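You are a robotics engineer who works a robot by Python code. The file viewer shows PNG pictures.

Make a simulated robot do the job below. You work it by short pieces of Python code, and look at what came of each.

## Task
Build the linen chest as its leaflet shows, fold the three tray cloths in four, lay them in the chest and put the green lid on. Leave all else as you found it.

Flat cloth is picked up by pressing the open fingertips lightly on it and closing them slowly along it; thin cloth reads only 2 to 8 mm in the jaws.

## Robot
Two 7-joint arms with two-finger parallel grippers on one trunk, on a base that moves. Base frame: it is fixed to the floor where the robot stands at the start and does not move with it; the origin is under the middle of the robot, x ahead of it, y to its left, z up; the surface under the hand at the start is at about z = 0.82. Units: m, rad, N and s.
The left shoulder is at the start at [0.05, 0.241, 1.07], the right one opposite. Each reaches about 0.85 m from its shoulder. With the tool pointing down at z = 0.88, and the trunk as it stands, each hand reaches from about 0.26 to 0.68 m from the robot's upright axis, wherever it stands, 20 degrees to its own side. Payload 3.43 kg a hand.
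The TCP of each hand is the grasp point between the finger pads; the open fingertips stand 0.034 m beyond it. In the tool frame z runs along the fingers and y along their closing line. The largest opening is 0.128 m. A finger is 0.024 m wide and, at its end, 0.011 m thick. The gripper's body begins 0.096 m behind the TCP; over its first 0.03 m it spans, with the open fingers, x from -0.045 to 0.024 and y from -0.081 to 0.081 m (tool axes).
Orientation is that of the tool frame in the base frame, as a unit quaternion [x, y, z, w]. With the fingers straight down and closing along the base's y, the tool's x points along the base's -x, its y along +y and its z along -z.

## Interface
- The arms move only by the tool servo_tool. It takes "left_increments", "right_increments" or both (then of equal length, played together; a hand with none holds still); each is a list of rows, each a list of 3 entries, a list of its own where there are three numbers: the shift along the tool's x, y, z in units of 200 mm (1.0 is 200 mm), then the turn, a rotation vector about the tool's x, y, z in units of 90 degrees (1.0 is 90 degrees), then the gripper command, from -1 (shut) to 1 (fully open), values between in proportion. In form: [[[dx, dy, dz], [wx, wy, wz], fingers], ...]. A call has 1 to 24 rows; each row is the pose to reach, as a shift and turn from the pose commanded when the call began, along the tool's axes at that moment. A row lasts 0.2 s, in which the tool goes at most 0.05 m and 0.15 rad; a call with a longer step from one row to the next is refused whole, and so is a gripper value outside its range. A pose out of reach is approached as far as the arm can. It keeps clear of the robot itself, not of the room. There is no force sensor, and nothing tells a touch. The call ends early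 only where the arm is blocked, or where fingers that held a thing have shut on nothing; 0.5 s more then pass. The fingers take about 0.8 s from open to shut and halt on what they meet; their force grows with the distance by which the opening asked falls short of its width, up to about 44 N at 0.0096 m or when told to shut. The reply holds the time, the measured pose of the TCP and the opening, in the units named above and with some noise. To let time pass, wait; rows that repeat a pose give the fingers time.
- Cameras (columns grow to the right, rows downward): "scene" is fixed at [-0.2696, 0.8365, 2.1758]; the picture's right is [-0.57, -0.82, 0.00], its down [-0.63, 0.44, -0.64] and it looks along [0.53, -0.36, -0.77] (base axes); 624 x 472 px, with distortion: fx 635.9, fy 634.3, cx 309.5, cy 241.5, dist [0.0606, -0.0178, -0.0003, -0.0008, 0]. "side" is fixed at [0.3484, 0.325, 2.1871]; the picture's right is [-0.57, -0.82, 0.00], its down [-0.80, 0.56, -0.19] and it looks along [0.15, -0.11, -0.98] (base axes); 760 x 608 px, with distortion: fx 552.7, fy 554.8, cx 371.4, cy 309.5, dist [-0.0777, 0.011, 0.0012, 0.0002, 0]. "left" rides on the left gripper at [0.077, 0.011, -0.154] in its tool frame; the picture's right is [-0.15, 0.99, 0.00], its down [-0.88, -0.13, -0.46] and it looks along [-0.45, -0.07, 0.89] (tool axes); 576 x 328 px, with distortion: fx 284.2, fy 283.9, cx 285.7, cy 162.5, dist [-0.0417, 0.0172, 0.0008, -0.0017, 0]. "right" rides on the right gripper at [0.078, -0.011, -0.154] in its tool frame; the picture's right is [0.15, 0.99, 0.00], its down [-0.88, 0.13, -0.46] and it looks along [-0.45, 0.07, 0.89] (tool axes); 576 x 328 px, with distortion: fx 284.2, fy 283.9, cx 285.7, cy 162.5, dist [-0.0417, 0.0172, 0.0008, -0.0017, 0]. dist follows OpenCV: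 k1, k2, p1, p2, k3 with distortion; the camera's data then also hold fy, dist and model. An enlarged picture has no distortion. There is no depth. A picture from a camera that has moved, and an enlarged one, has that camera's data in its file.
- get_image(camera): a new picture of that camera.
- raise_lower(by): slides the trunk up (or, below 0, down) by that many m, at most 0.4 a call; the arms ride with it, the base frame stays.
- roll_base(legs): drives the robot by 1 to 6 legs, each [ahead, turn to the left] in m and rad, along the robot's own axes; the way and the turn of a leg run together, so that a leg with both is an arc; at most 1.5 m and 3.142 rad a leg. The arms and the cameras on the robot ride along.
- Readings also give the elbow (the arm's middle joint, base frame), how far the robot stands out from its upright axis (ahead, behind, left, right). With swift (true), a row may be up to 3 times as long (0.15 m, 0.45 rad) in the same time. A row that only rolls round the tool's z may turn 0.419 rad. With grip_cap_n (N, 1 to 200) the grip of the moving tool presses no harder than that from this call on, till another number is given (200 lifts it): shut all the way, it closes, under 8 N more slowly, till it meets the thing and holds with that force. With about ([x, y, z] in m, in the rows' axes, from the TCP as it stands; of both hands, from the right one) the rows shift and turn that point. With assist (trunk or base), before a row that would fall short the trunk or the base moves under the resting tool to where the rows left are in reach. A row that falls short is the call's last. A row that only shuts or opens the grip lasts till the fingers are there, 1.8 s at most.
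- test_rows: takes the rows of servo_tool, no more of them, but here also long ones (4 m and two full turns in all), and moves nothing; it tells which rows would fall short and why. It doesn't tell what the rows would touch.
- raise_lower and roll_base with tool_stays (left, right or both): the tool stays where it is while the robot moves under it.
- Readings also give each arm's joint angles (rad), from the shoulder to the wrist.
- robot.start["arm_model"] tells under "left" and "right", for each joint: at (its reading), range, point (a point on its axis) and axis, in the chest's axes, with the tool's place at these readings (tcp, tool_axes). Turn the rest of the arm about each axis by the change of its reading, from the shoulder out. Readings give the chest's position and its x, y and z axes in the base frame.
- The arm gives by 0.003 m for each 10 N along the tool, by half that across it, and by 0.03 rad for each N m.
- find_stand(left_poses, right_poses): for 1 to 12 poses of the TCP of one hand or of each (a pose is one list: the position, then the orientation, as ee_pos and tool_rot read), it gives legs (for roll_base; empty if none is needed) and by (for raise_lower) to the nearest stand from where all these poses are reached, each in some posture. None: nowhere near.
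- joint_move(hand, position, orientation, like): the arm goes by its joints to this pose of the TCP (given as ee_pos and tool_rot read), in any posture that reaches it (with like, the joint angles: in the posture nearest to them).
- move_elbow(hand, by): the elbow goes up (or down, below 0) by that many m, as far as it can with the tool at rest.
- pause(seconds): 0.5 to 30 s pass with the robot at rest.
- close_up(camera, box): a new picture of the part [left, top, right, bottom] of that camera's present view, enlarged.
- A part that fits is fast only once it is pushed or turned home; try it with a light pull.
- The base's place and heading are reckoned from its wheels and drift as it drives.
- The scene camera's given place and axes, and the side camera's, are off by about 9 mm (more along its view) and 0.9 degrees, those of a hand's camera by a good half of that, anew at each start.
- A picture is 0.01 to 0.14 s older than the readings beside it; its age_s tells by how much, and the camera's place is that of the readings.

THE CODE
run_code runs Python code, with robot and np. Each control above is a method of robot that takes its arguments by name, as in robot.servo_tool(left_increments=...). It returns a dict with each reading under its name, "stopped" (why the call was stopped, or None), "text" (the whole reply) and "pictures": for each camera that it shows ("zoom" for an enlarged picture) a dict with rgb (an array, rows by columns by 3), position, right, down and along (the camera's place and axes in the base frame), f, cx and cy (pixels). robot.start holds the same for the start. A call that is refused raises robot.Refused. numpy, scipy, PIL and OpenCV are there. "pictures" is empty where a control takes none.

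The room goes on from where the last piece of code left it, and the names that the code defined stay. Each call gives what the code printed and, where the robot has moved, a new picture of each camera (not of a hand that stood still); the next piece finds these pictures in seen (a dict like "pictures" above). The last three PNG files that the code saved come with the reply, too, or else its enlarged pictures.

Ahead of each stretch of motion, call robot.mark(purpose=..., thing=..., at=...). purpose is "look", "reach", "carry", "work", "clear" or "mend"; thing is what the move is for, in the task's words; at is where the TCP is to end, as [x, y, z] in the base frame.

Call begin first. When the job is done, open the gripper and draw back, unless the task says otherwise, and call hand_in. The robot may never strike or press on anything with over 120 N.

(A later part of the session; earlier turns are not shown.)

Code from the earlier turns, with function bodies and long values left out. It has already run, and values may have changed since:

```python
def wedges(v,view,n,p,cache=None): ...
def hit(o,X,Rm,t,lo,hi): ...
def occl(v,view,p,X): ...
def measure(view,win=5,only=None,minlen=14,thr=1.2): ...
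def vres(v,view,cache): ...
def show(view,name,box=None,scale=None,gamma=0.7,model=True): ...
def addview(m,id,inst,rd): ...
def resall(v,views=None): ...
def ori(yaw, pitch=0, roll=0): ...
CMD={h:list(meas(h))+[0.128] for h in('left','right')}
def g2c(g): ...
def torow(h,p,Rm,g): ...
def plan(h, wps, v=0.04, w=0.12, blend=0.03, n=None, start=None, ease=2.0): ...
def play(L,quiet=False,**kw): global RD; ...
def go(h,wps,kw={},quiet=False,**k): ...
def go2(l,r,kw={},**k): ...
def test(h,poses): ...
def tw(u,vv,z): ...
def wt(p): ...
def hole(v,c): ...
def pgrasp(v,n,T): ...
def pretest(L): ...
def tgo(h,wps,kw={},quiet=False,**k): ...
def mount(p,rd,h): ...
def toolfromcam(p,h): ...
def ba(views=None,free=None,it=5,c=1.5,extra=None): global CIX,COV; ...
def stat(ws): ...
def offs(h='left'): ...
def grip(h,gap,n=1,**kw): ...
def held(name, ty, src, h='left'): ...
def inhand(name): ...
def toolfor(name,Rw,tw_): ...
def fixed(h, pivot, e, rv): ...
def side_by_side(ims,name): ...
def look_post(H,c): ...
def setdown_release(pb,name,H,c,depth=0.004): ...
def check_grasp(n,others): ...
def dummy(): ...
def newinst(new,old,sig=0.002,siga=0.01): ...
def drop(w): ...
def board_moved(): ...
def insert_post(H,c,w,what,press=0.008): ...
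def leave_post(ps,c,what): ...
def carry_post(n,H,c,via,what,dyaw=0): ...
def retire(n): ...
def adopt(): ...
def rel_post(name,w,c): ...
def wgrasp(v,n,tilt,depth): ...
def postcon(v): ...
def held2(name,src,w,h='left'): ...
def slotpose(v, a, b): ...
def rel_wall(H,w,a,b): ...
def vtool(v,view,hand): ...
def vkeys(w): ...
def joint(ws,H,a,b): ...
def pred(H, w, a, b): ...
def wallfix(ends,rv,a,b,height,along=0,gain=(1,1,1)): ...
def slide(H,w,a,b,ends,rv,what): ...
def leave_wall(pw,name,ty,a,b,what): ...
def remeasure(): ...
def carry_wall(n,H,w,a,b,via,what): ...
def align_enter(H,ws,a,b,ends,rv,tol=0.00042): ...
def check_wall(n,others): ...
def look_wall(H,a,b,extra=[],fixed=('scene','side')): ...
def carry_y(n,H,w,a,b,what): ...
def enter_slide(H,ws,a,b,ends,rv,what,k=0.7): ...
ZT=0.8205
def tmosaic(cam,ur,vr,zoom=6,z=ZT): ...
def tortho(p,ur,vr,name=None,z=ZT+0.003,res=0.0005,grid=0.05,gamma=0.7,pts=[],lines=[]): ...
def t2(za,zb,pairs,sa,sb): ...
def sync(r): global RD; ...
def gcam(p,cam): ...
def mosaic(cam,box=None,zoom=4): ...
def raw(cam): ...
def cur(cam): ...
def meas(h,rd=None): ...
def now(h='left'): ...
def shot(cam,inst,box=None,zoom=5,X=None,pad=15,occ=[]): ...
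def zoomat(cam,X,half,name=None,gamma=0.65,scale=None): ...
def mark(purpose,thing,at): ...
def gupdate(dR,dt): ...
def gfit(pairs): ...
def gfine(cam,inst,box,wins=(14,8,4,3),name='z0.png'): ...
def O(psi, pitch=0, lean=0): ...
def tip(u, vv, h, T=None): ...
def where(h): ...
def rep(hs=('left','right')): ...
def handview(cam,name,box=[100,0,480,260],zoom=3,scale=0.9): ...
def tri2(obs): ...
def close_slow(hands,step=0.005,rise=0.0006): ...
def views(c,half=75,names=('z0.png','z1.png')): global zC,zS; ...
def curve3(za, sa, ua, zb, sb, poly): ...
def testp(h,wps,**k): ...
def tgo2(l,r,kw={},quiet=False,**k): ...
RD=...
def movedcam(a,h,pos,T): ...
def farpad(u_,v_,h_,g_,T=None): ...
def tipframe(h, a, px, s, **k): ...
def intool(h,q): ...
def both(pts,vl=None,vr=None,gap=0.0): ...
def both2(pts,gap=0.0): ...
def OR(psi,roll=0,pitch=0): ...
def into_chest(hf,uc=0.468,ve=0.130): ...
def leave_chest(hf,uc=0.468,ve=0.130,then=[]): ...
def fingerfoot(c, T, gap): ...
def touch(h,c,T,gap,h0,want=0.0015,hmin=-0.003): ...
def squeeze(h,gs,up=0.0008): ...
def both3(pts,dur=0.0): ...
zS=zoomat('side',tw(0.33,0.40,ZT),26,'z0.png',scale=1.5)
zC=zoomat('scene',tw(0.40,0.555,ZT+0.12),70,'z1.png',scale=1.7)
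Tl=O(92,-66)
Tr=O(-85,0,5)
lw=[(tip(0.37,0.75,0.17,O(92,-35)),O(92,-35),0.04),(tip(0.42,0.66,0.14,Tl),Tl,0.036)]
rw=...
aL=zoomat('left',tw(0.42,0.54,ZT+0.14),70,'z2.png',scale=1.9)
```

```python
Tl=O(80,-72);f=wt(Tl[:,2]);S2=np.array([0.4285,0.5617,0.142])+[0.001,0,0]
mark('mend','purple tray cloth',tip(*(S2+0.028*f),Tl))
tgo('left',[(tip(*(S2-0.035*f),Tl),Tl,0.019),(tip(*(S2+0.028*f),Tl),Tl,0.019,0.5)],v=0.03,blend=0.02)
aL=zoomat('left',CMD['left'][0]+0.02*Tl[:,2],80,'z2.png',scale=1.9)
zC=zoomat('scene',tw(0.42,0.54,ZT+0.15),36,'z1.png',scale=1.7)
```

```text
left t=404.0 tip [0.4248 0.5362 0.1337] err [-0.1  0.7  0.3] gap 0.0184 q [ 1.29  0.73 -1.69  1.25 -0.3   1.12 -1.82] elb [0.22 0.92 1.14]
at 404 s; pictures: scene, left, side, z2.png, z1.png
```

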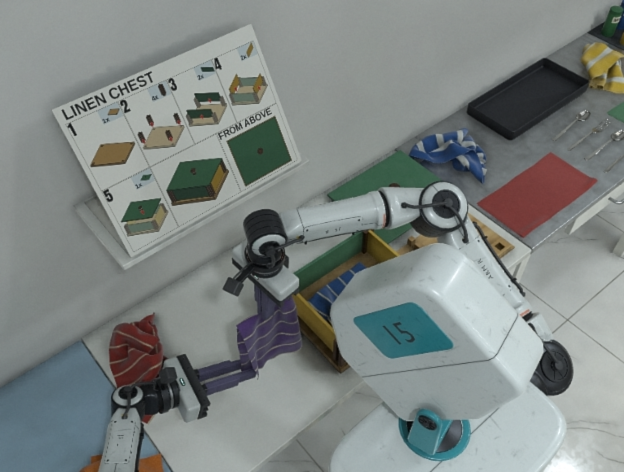

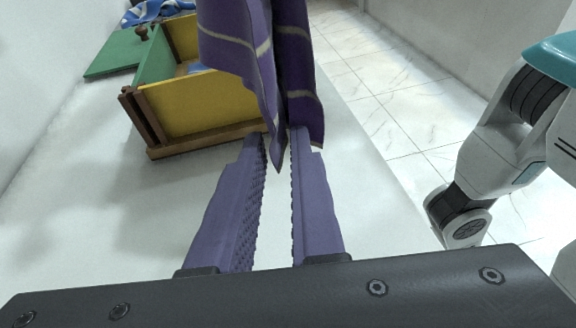

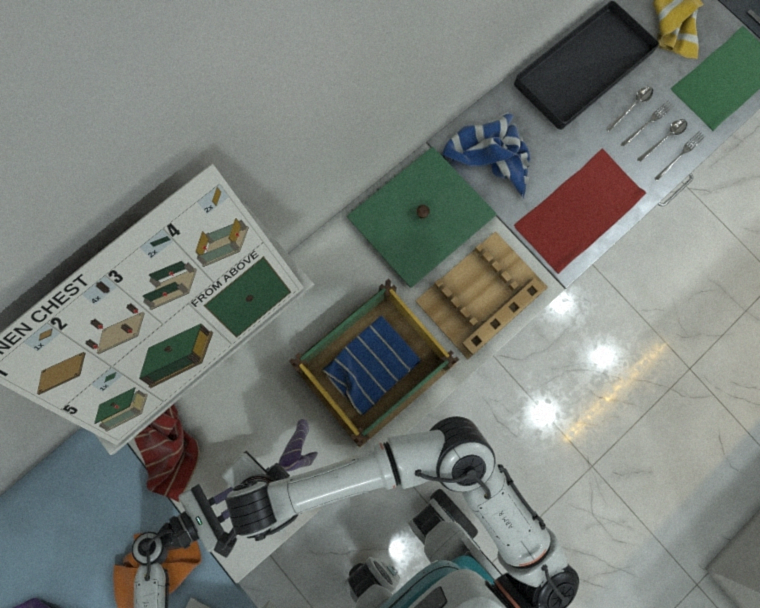

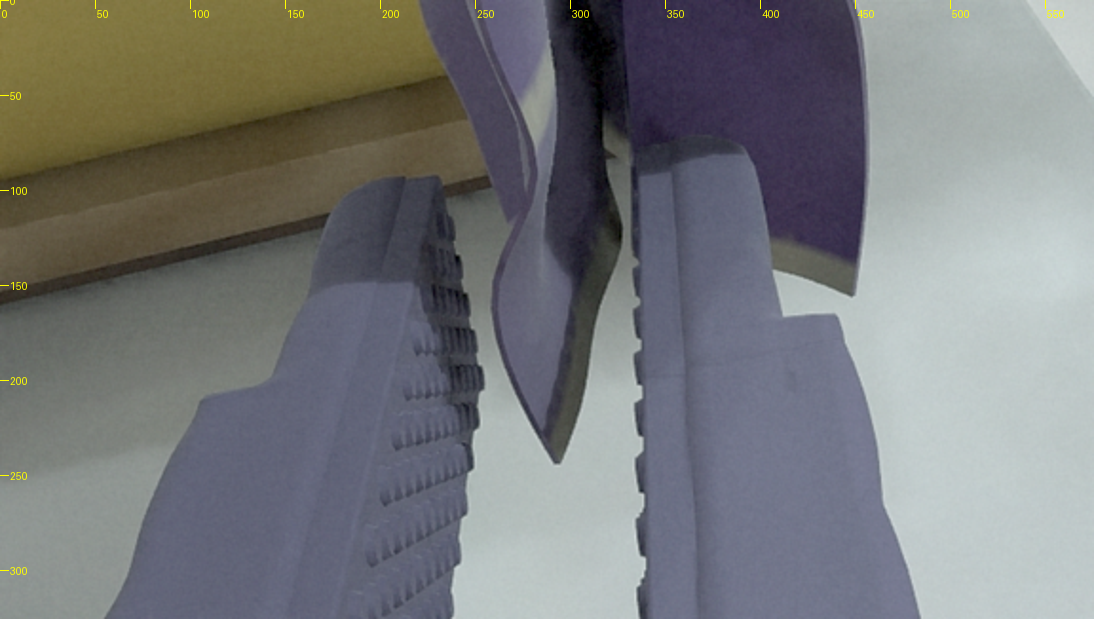

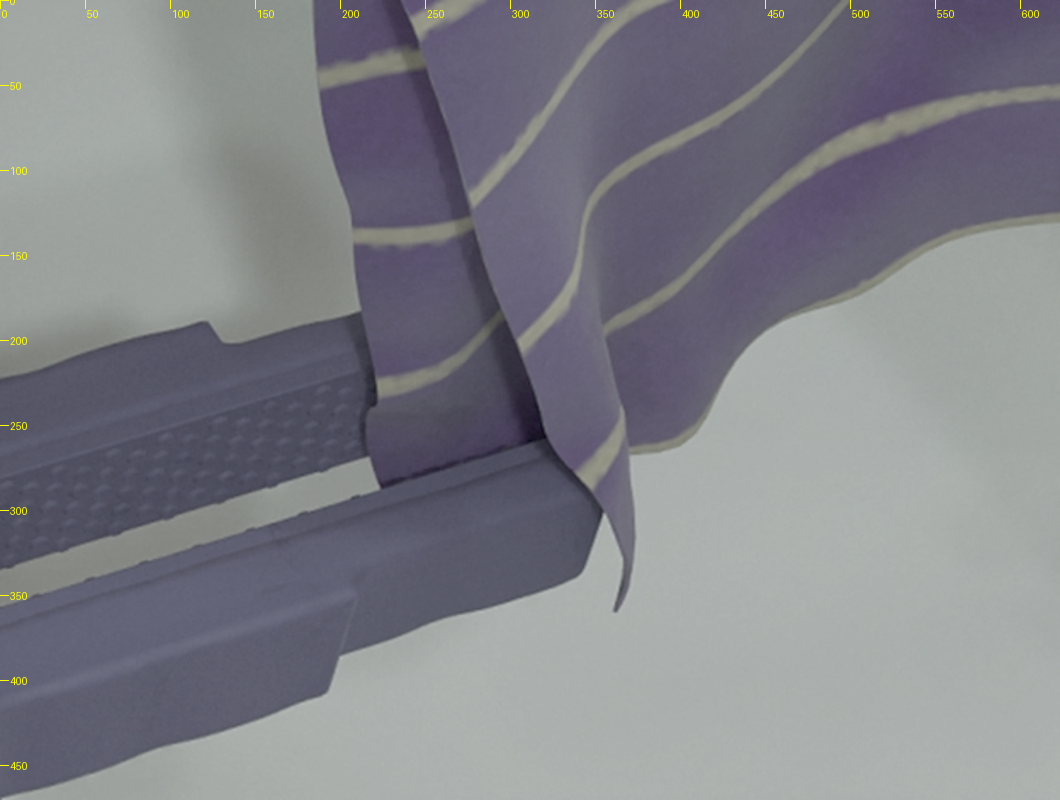

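```python
grip('left',0.0,n=2)
aL=zoomat('left',CMD['left'][0]+0.02*Tl[:,2],80,'z2.png',scale=1.9)
if RD['left_finger_gap']>0.0008:
    grip('right',0.03,n=2,quiet=True)
    Tr=O(-90,-66);Tl=O(90,0,0)
    lw=[(tip(0.43,0.58,0.20,O(85,-55)),O(85,-55),0.0),(tip(0.425,0.60,0.35,O(90,-22)),O(90,-22),0.0),(tip(0.42,0.60,0.485,Tl),Tl,0.0)]
    rw=[(tip(0.42,0.42,0.33,O(-88,-15,3)),O(-88,-15,3),0.036),(tip(0.42,0.40,0.25,O(-90,-45)),O(-90,-45),0.036),(tip(0.42,0.43,0.19,Tr),Tr,0.036)]
    print(testp('left',lw)[:400],testp('right',rw)[:400])
```

```text
left t=404.7 tip [0.4246 0.5362 0.1335] err [-0.2  0.7  0. ] gap 0.0017 q [ 1.28  0.73 -1.68  1.25 -0.3   1.12 -1.83] elb [0.22 0.92 1.14]
every row is in reach every row is in reach
at 406 s; pictures: scene, right, left, side, z2.png
```

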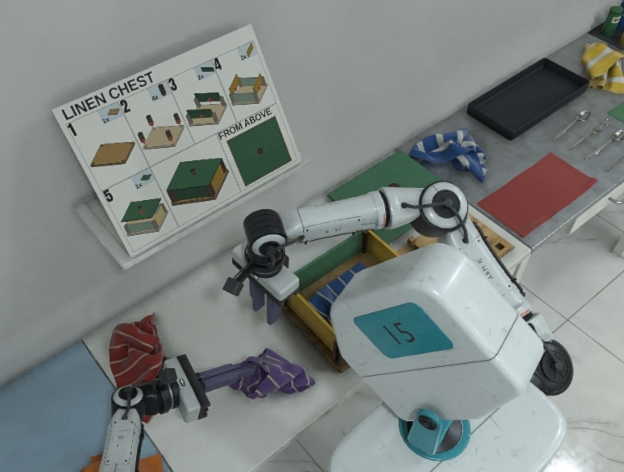

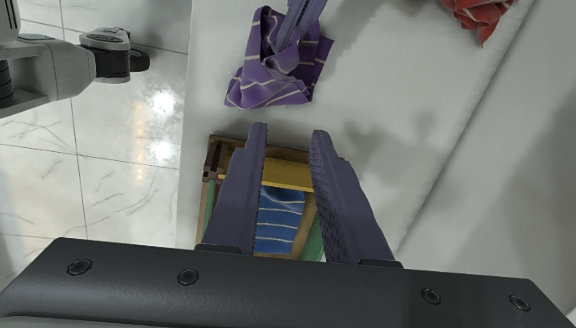

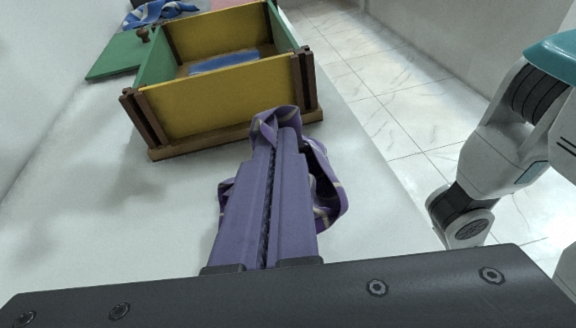

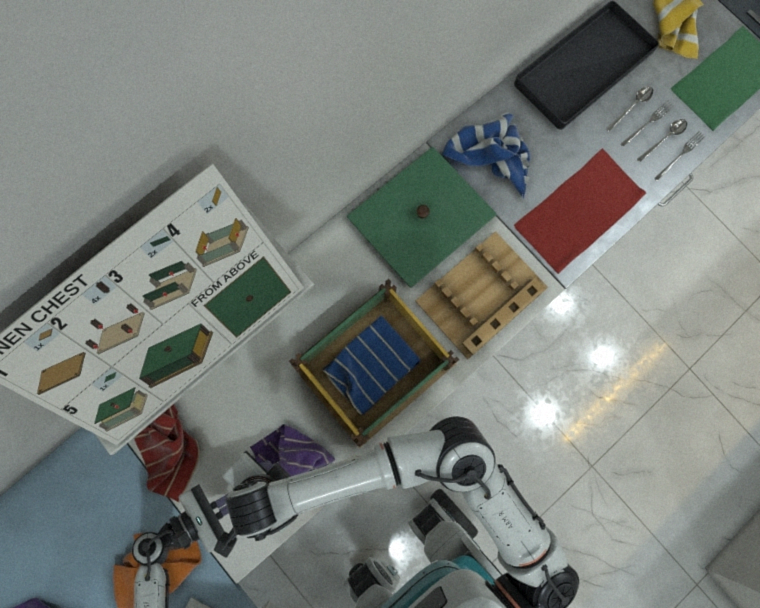

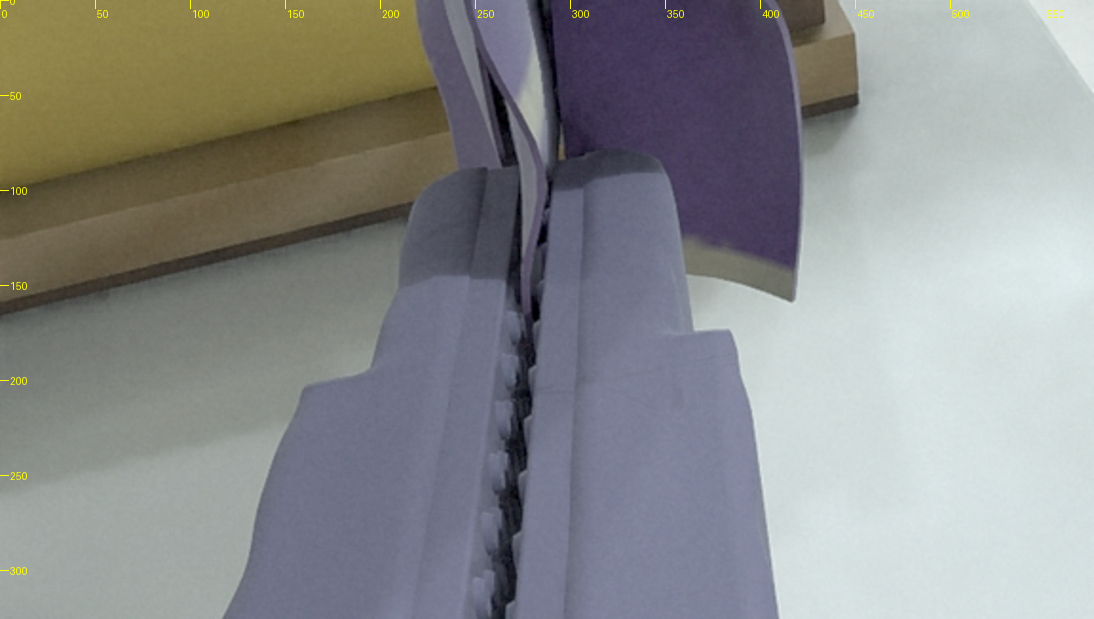

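```python
Tl=O(90,-25,0);Tr=O(-90,-66)
lw=[(tip(0.43,0.585,0.19,O(85,-60)),O(85,-60),0.0),(tip(0.425,0.60,0.34,O(90,-40)),O(90,-40),0.0),(tip(0.42,0.60,0.485,Tl),Tl,0.0)]
rw=[(tip(0.42,0.41,0.32,O(-88,-15,3)),O(-88,-15,3),0.036),(tip(0.42,0.39,0.25,O(-90,-45)),O(-90,-45),0.036),(tip(0.42,0.42,0.19,Tr),Tr,0.036)]
mark('mend','purple tray cloth',lw[-1][0])
tgo2(lw,rw,v=0.022,w=0.09,blend=0.05)
views((0.42,0.58,ZT+0.25),100)
aR=zoomat('right',tw(0.42,0.56,ZT+0.15),150,'z2.png',scale=1.9)
```

```text
left t=411.3 tip [0.4201 0.6011 0.4851] err [ 0.2  1.3 -0. ] gap 0.0017 q [ 2.35  0.48 -1.81  1.05 -0.66  1.75 -0.86] elb [0.19 0.85 1.41]
right t=411.3 tip [0.4202 0.4202 0.1907] err [0.1 0.2 0.7] gap 0.0364 q [ 1.28  0.97 -1.47  1.65 -0.62  0.89 -1.39] elb [ 0.18 -0.    1.16]
at 414 s; pictures: scene, right, left, side, z0.png, z1.png, z2.png
```

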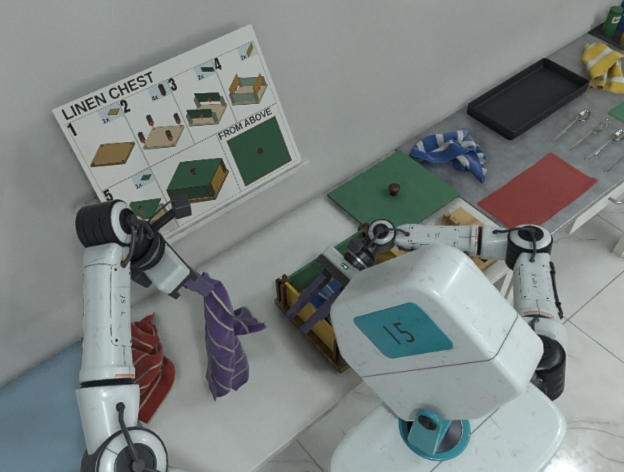

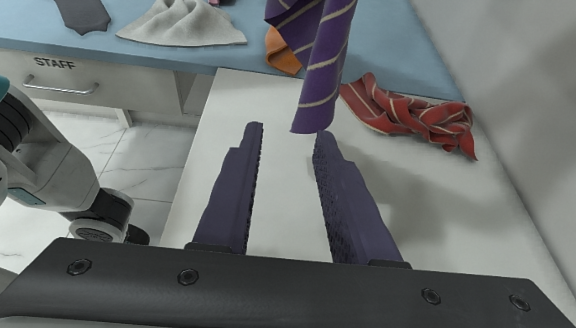

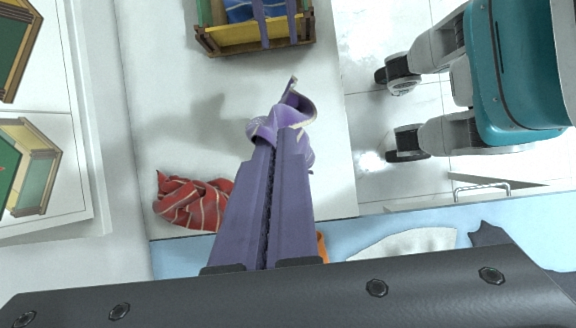

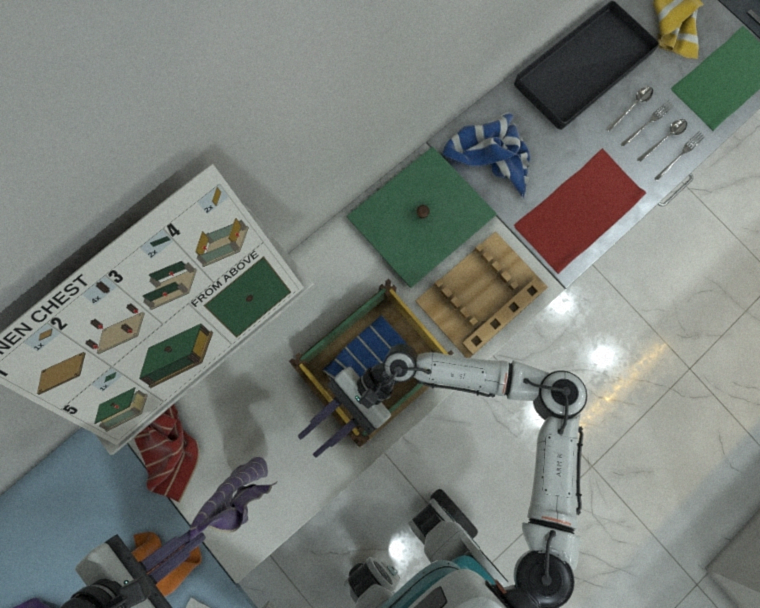

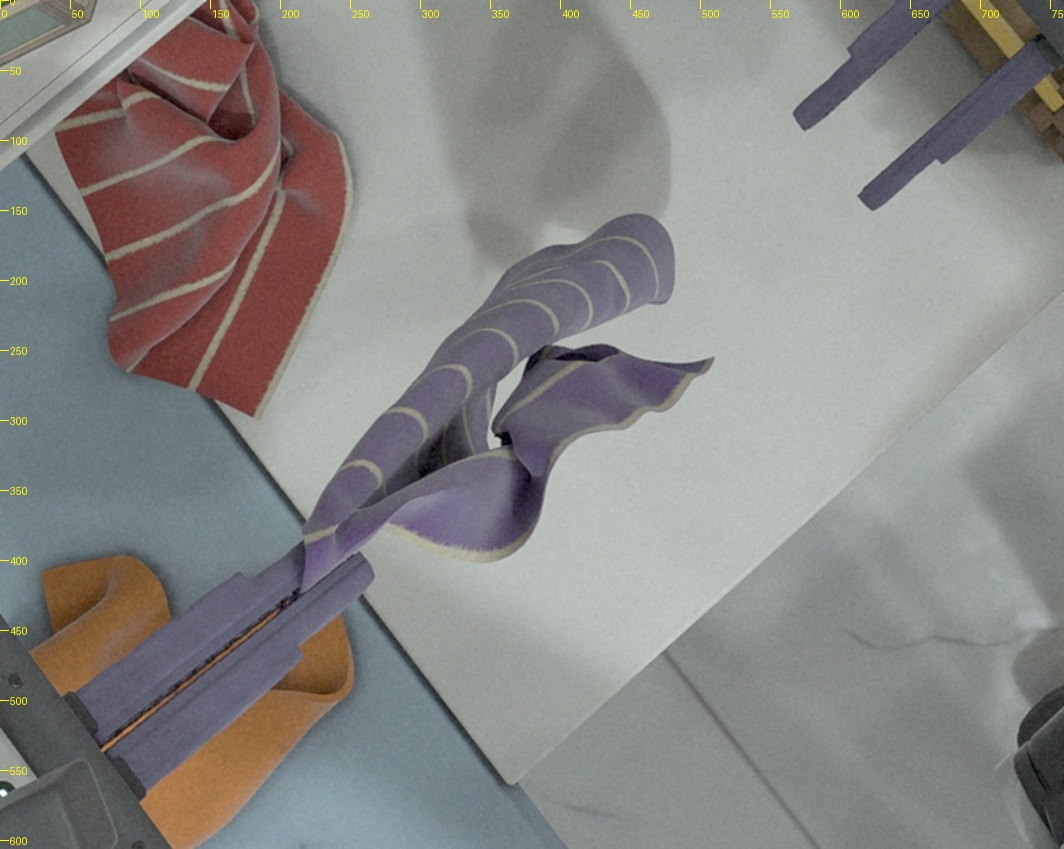

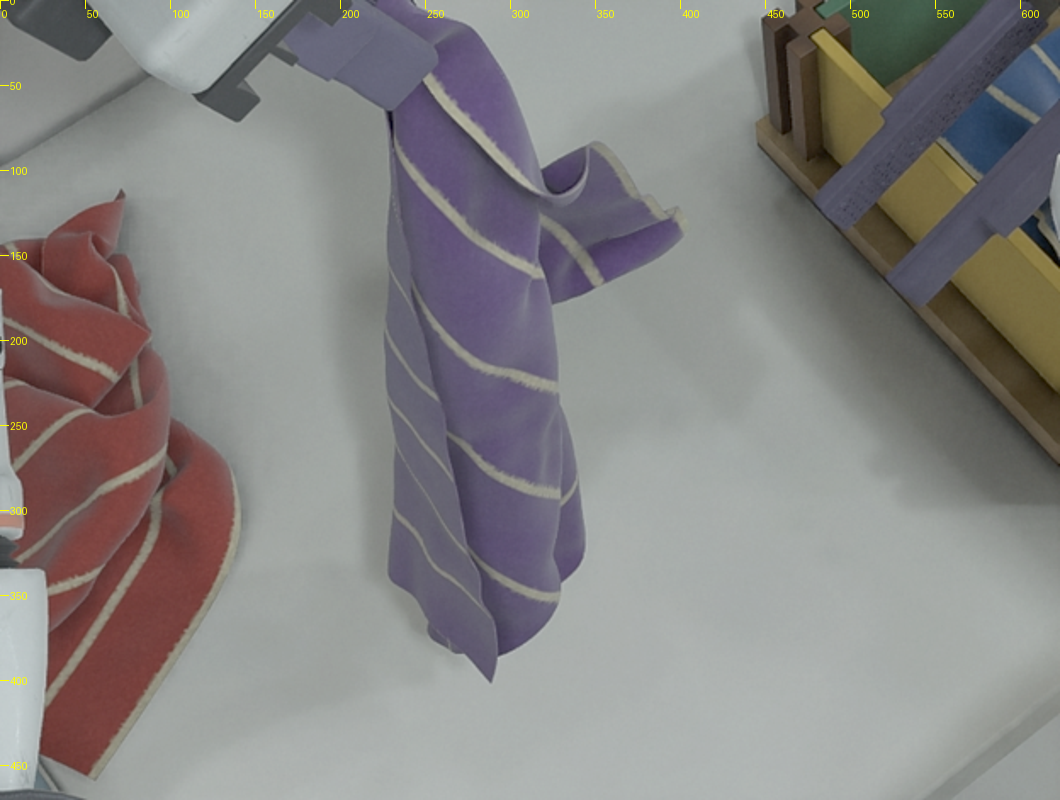

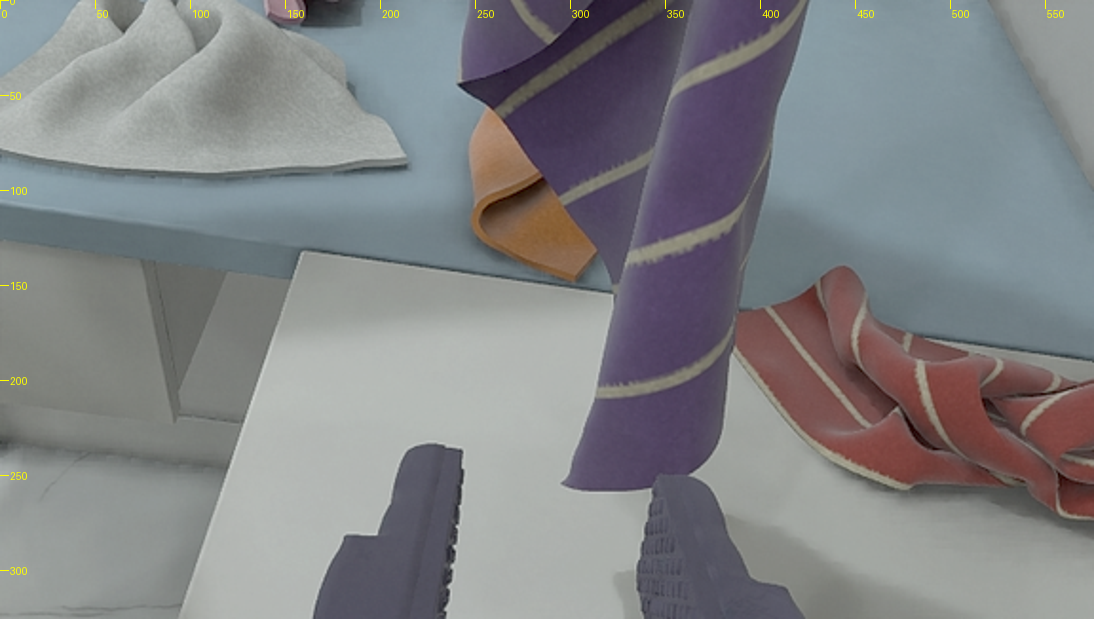

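```python
views((0.42,0.60,ZT+0.15),55)
aL=handview('left','z2.png',[220,60,350,190],6,1.1)
```

```text
at 415 s; pictures: z0.png, z1.png, z2.png
```

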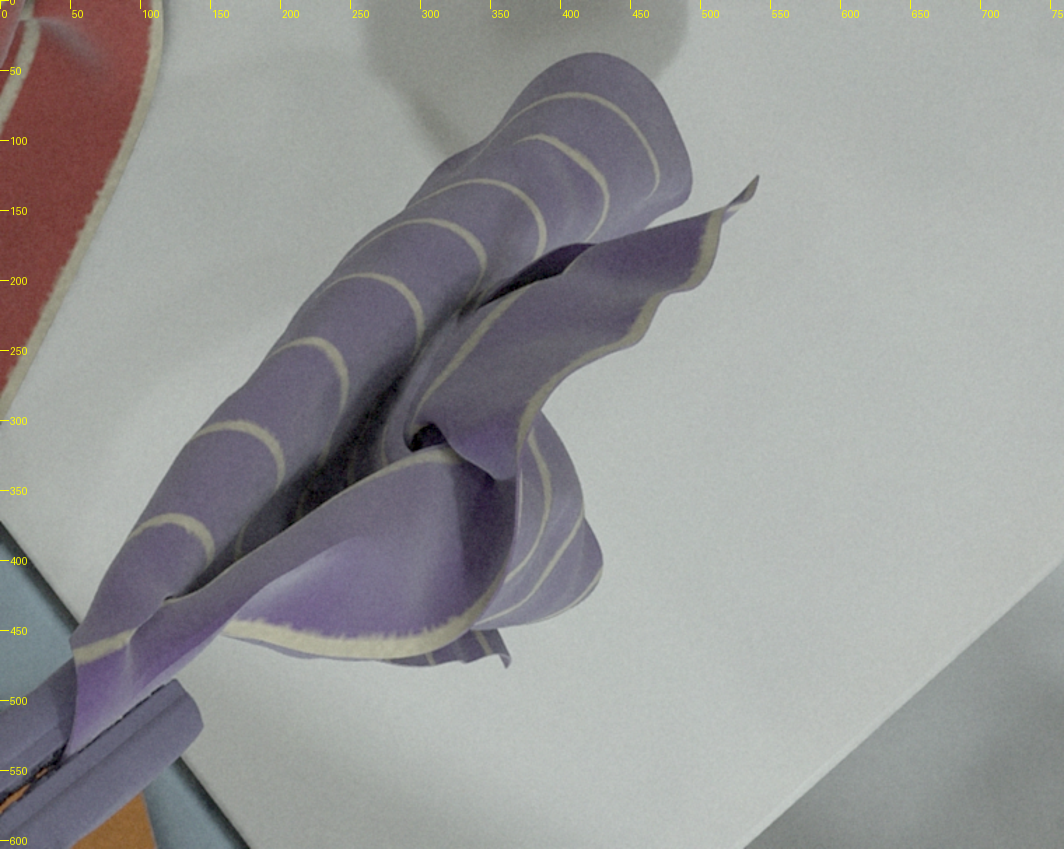

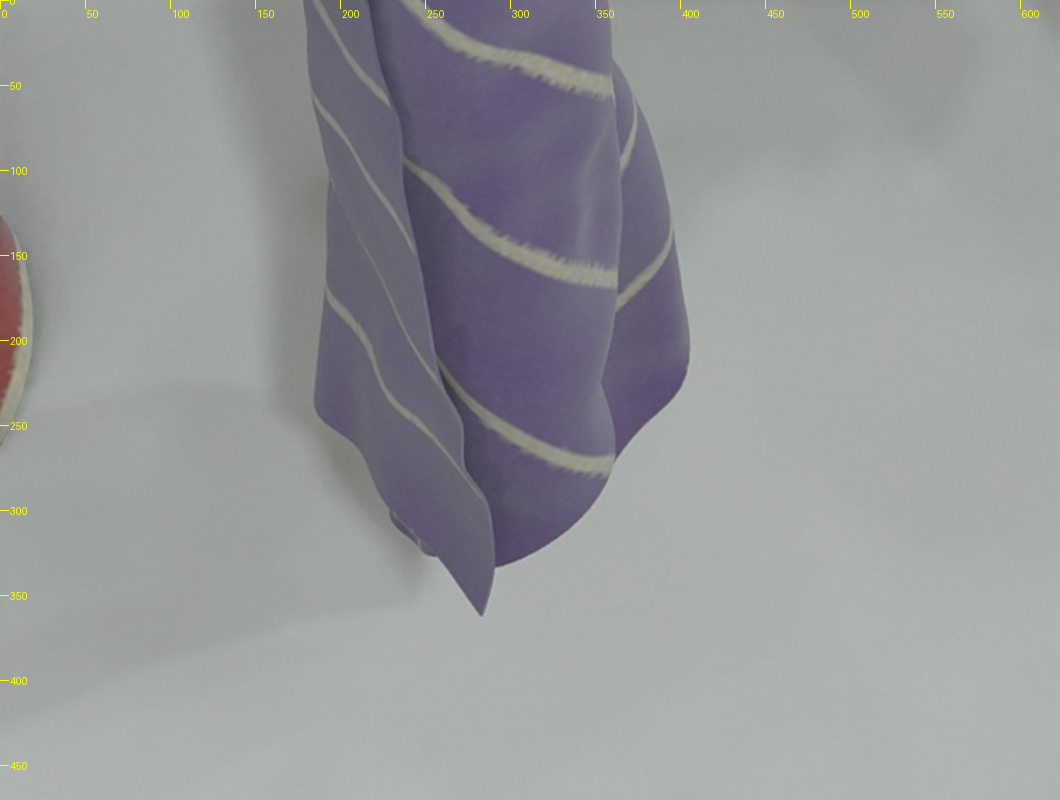

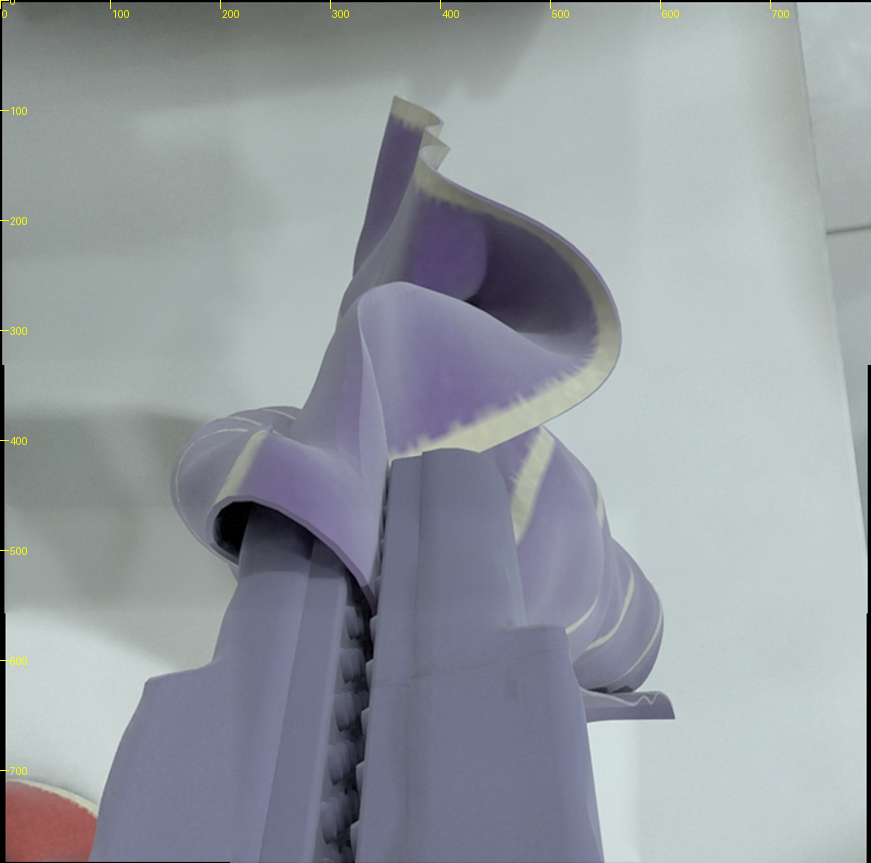

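```python
for pit,vv_ in [(45,0.67),(40,0.66),(35,0.66)]:
    Tl=O(90,pit,0);lw=[(tip(0.42,0.63,0.495,O(90,5,5)),O(90,5,5),0.0),(tip(0.42,vv_,0.495,Tl),Tl,0.0)]
    t_=testp('left',lw);print(pit,t_[:300])
    if 'every row' in t_: break
mark('mend','purple tray cloth',lw[-1][0])
tgo('left',lw,v=0.02,w=0.09,blend=0.03)
r=robot.pause(seconds=1.5);RD={**RD,**r}
views((0.42,0.65,ZT+0.27),100)
aR=zoomat('right',tw(0.42,0.62,ZT+0.15),150,'z2.png',scale=1.9)
```

```text
45 left hand would fall short: row 11, 12 (row 11: joint 3, 6 at its end (1 is at the shoulder); short by 0.003 m and 0.105 rad; no clear posture reaches the last pose from here; it does with the base 0.1 m ahead and 0.0 to the left; it does with the tool turned by [0.017, -0.192, -0.192] rad about the
40 left hand would fall short: row 11, 12 (row 11: joint 3, 6 at its end (1 is at the shoulder); short by 0.002 m and 0.087 rad; no clear posture reaches the last pose from here; it does with the base 0.1 m ahead and 0.0 to the left; it does with the tool turned by [0.017, -0.192, -0.175] rad about the
35 every row is in reach
left t=418.4 tip [0.4199 0.6603 0.4924] err [-0.6  1.4 -1.9] gap 0.0017 q [ 2.58 -0.18 -2.56  0.8  -0.72  2.01 -1.21] elb [0.16 0.66 1.46]
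at 422 s; pictures: scene, left, side, z0.png, z1.png, z2.png
```

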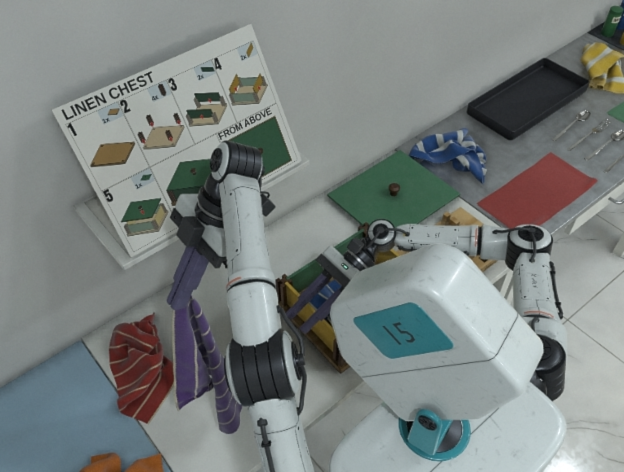

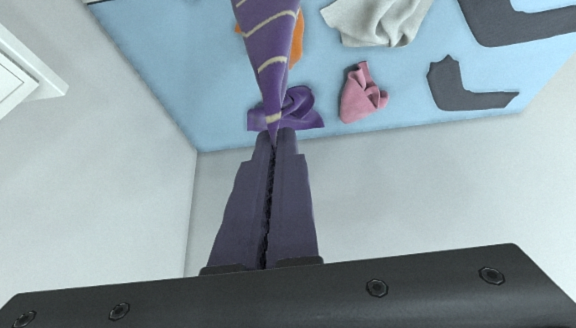

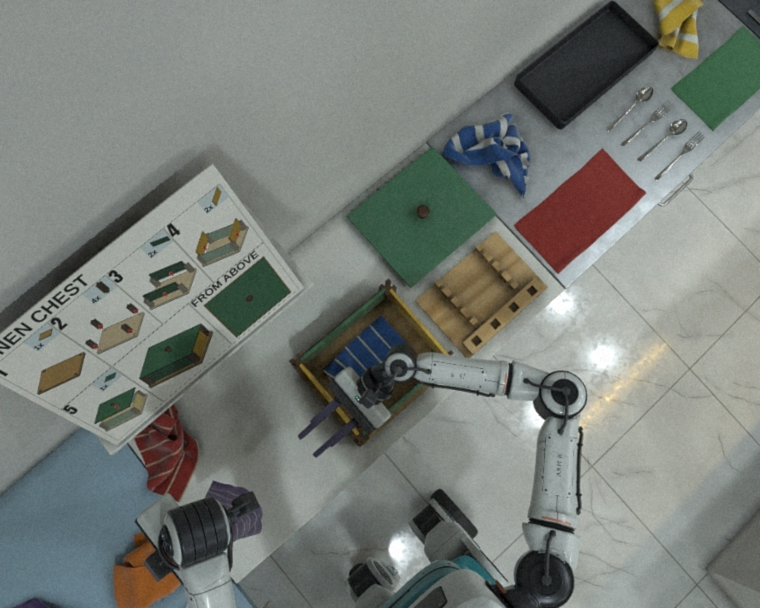

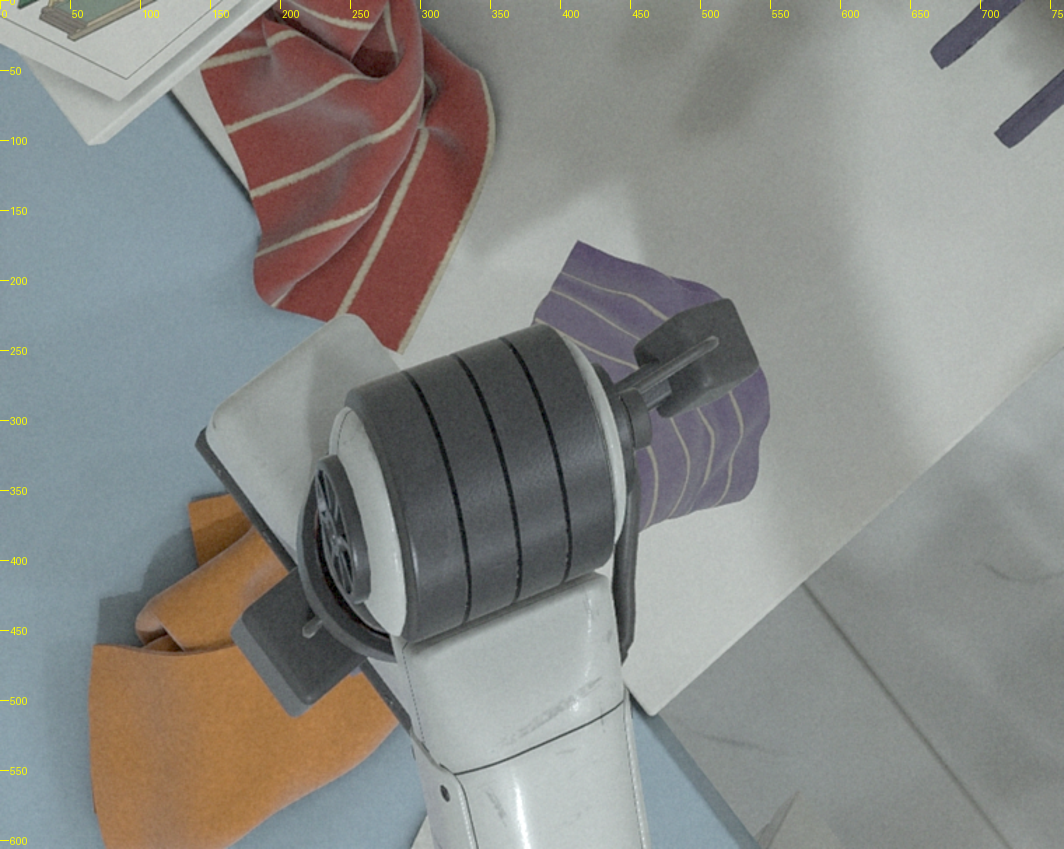

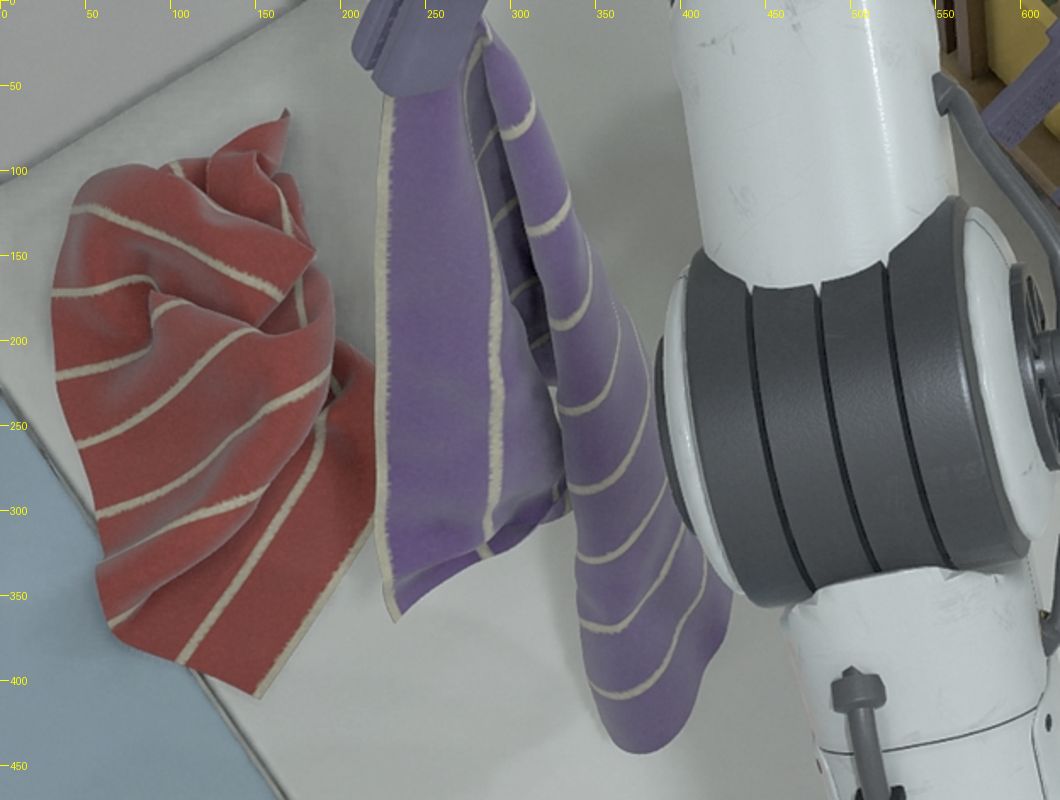

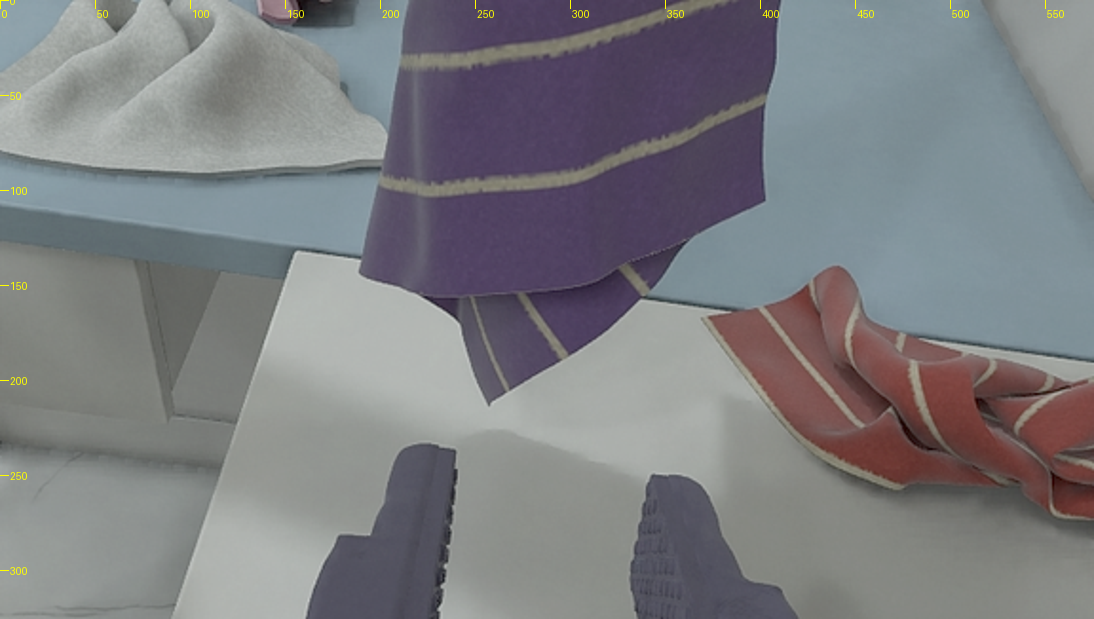

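```python
print('P2',tri2([(zS,(578,241),1.4),(aR,(765,202),1.9)]))
Tl=O(15,33,0);lw=[(tip(0.44,0.645,0.495,O(55,33)),O(55,33),0.0),(tip(0.46,0.63,0.495,Tl),Tl,0.0)]
tgo('left',lw,v=0.02,w=0.075,blend=0.03)
r=robot.pause(seconds=1.0);RD={**RD,**r}
views((0.44,0.57,ZT+0.18),60)
aR=zoomat('right',tw(0.44,0.56,ZT+0.16),120,'z2.png',scale=1.9)
```

```text
P2 (array([0.496 , 0.6126, 0.1552]), [0.0013, 0.0013])
left t=426.3 tip [0.4599 0.6304 0.4936] err [-0.6  1.7 -1.5] gap 0.0017 q [ 2.63  0.41 -1.98  1.49 -1.16  1.51 -1.96] elb [0.14 0.83 1.47]
at 428 s; pictures: scene, left, side, z0.png, z1.png, z2.png
```

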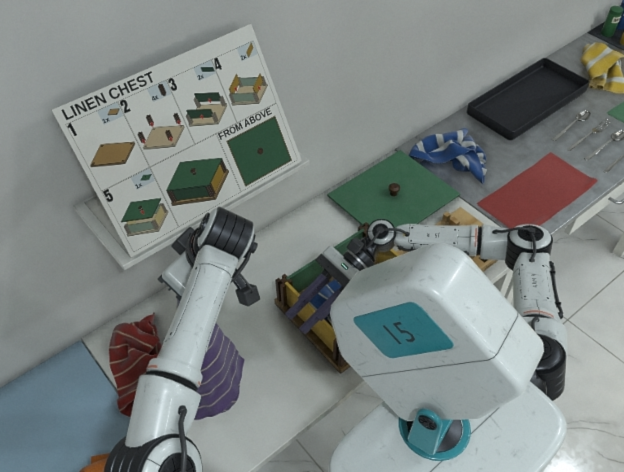

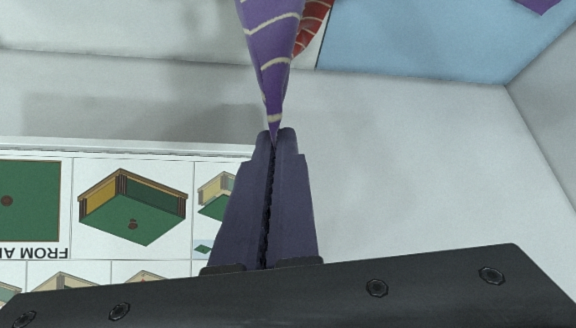

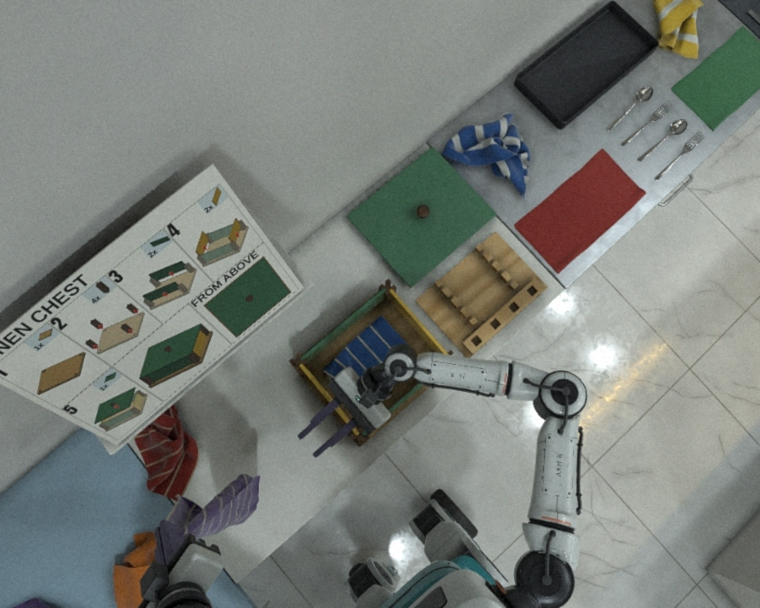

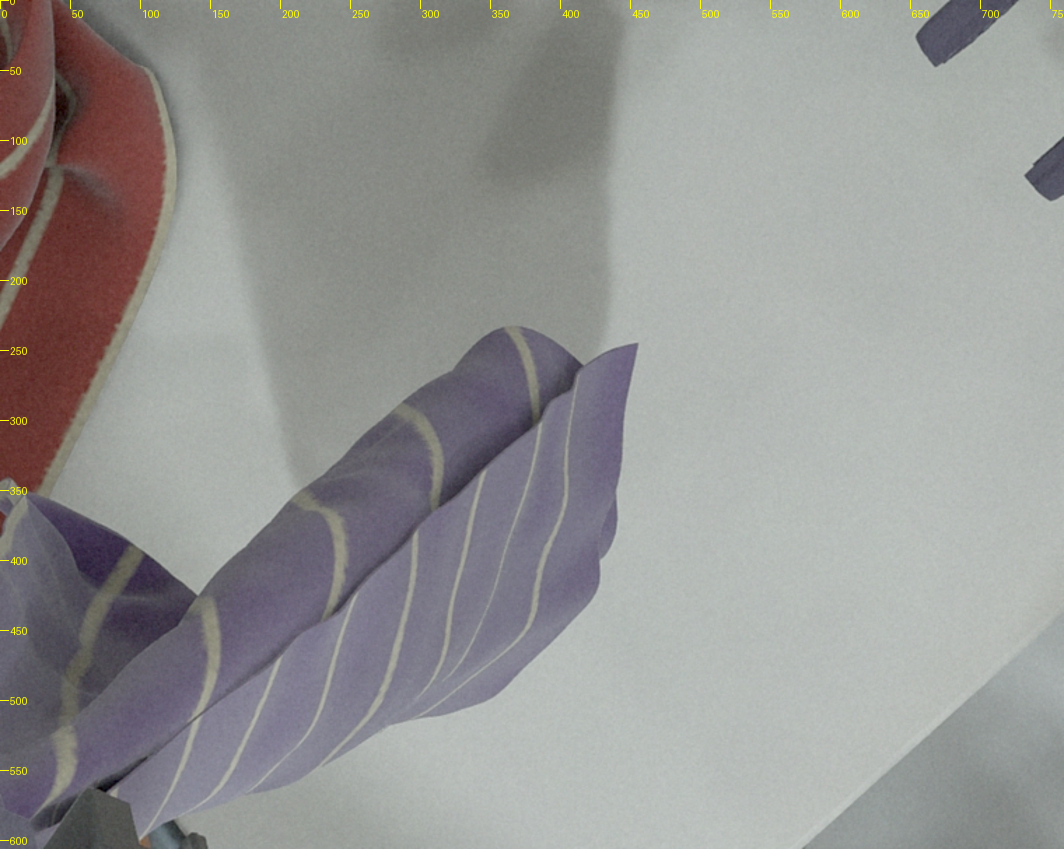

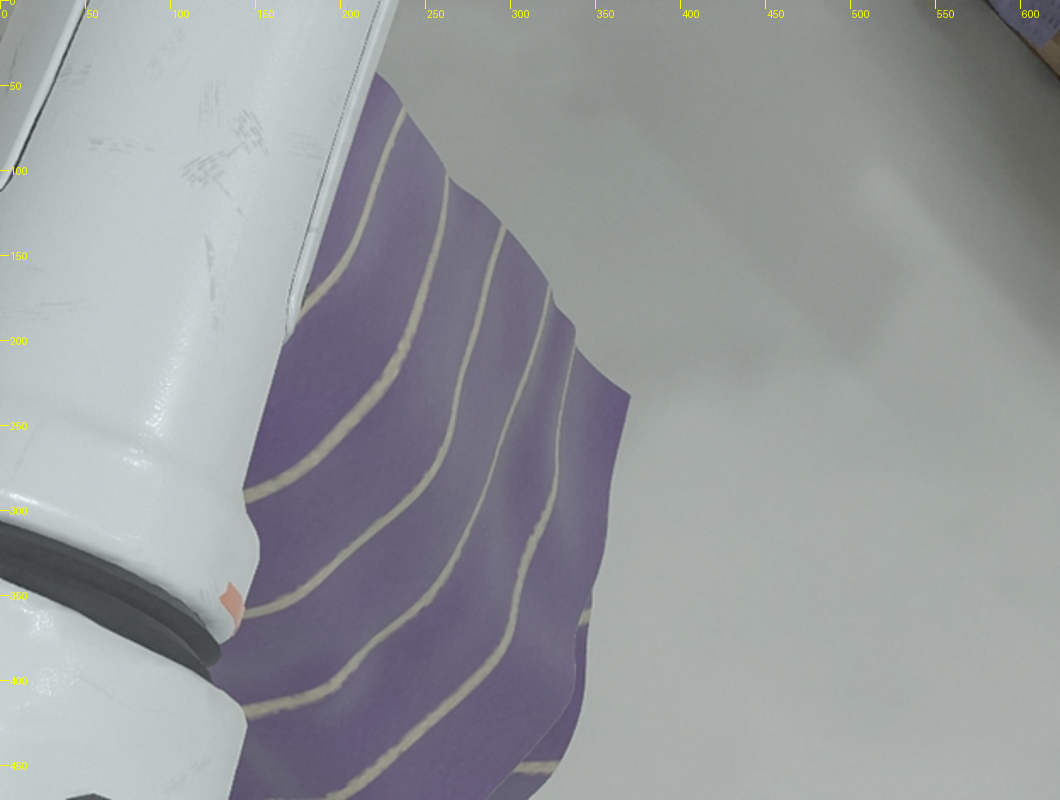

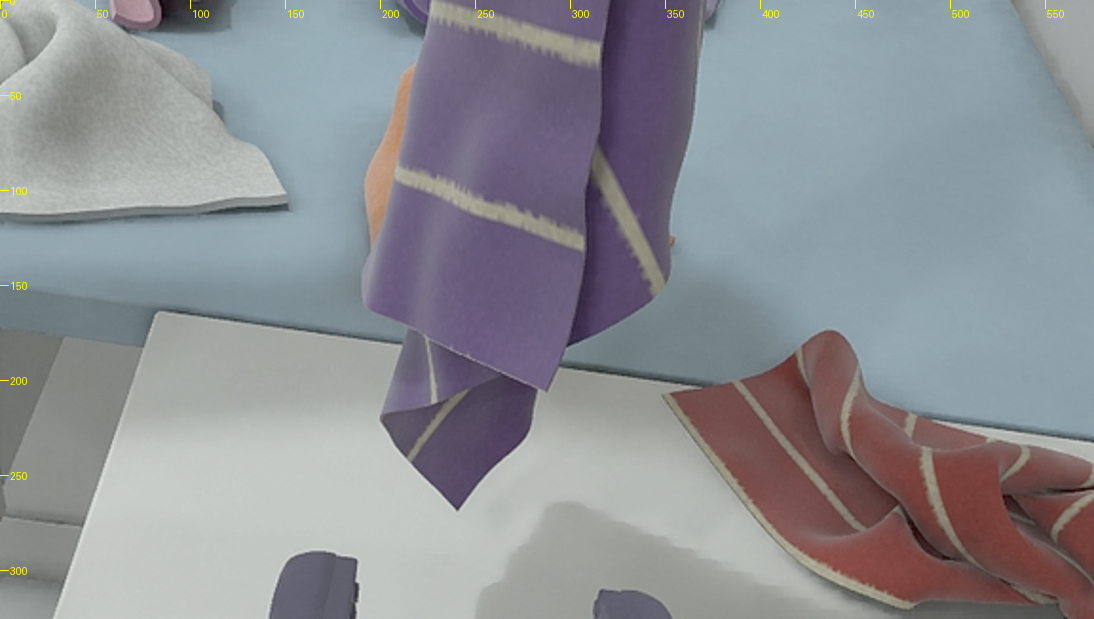

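```python
P2,e=tri2([(zS,(638,343),1.4),(zC,(630,395),1.7),(aR,(548,391),1.9)]);print(P2,e)
s9,e=tri2([(zS,(578,372),1.4),(zC,(576,335),1.7),(aR,(584,243),1.9)]);print(s9,e)
b_,e=curve3(aR,1.9,(440,340),zS,1.4,[(638,343),(625,410),(620,470),(600,560),(598,595)])[:2];print(b_,e,np.degrees(np.arctan2(*(P2-b_)[1::-1])))
for psi in(-52,-60,-68):
    T_=O(psi,-72);f=wt(T_[:,2]);print(psi,testp('right',[(tip(*(P2-0.04*f+[0,0,0.013]),T_),T_,0.036),(tip(*(P2+0.03*f+[0,0,0.013]),T_),T_,0.036)])[:200])
dummy()
```

```text
[0.4412 0.5429 0.15  ] [0.0021, 0.0004, 0.0018]
[0.444  0.5527 0.1847] [0.0016, 0.0009, 0.001]
[0.4157 0.5707 0.141 ] 0.0 -47.445314967074815
-52 right hand would fall short: row 6, 7, 8, 9 (row 6: the arm is stretched; short by 0.01 m and 0.052 rad; the last pose is in reach with the trunk moved by -0.1 m; with assist the robot looks for a pla
-60 every row is in reach
-68 every row is in reach
at 428 s; pictures: scene, side, d.png
```

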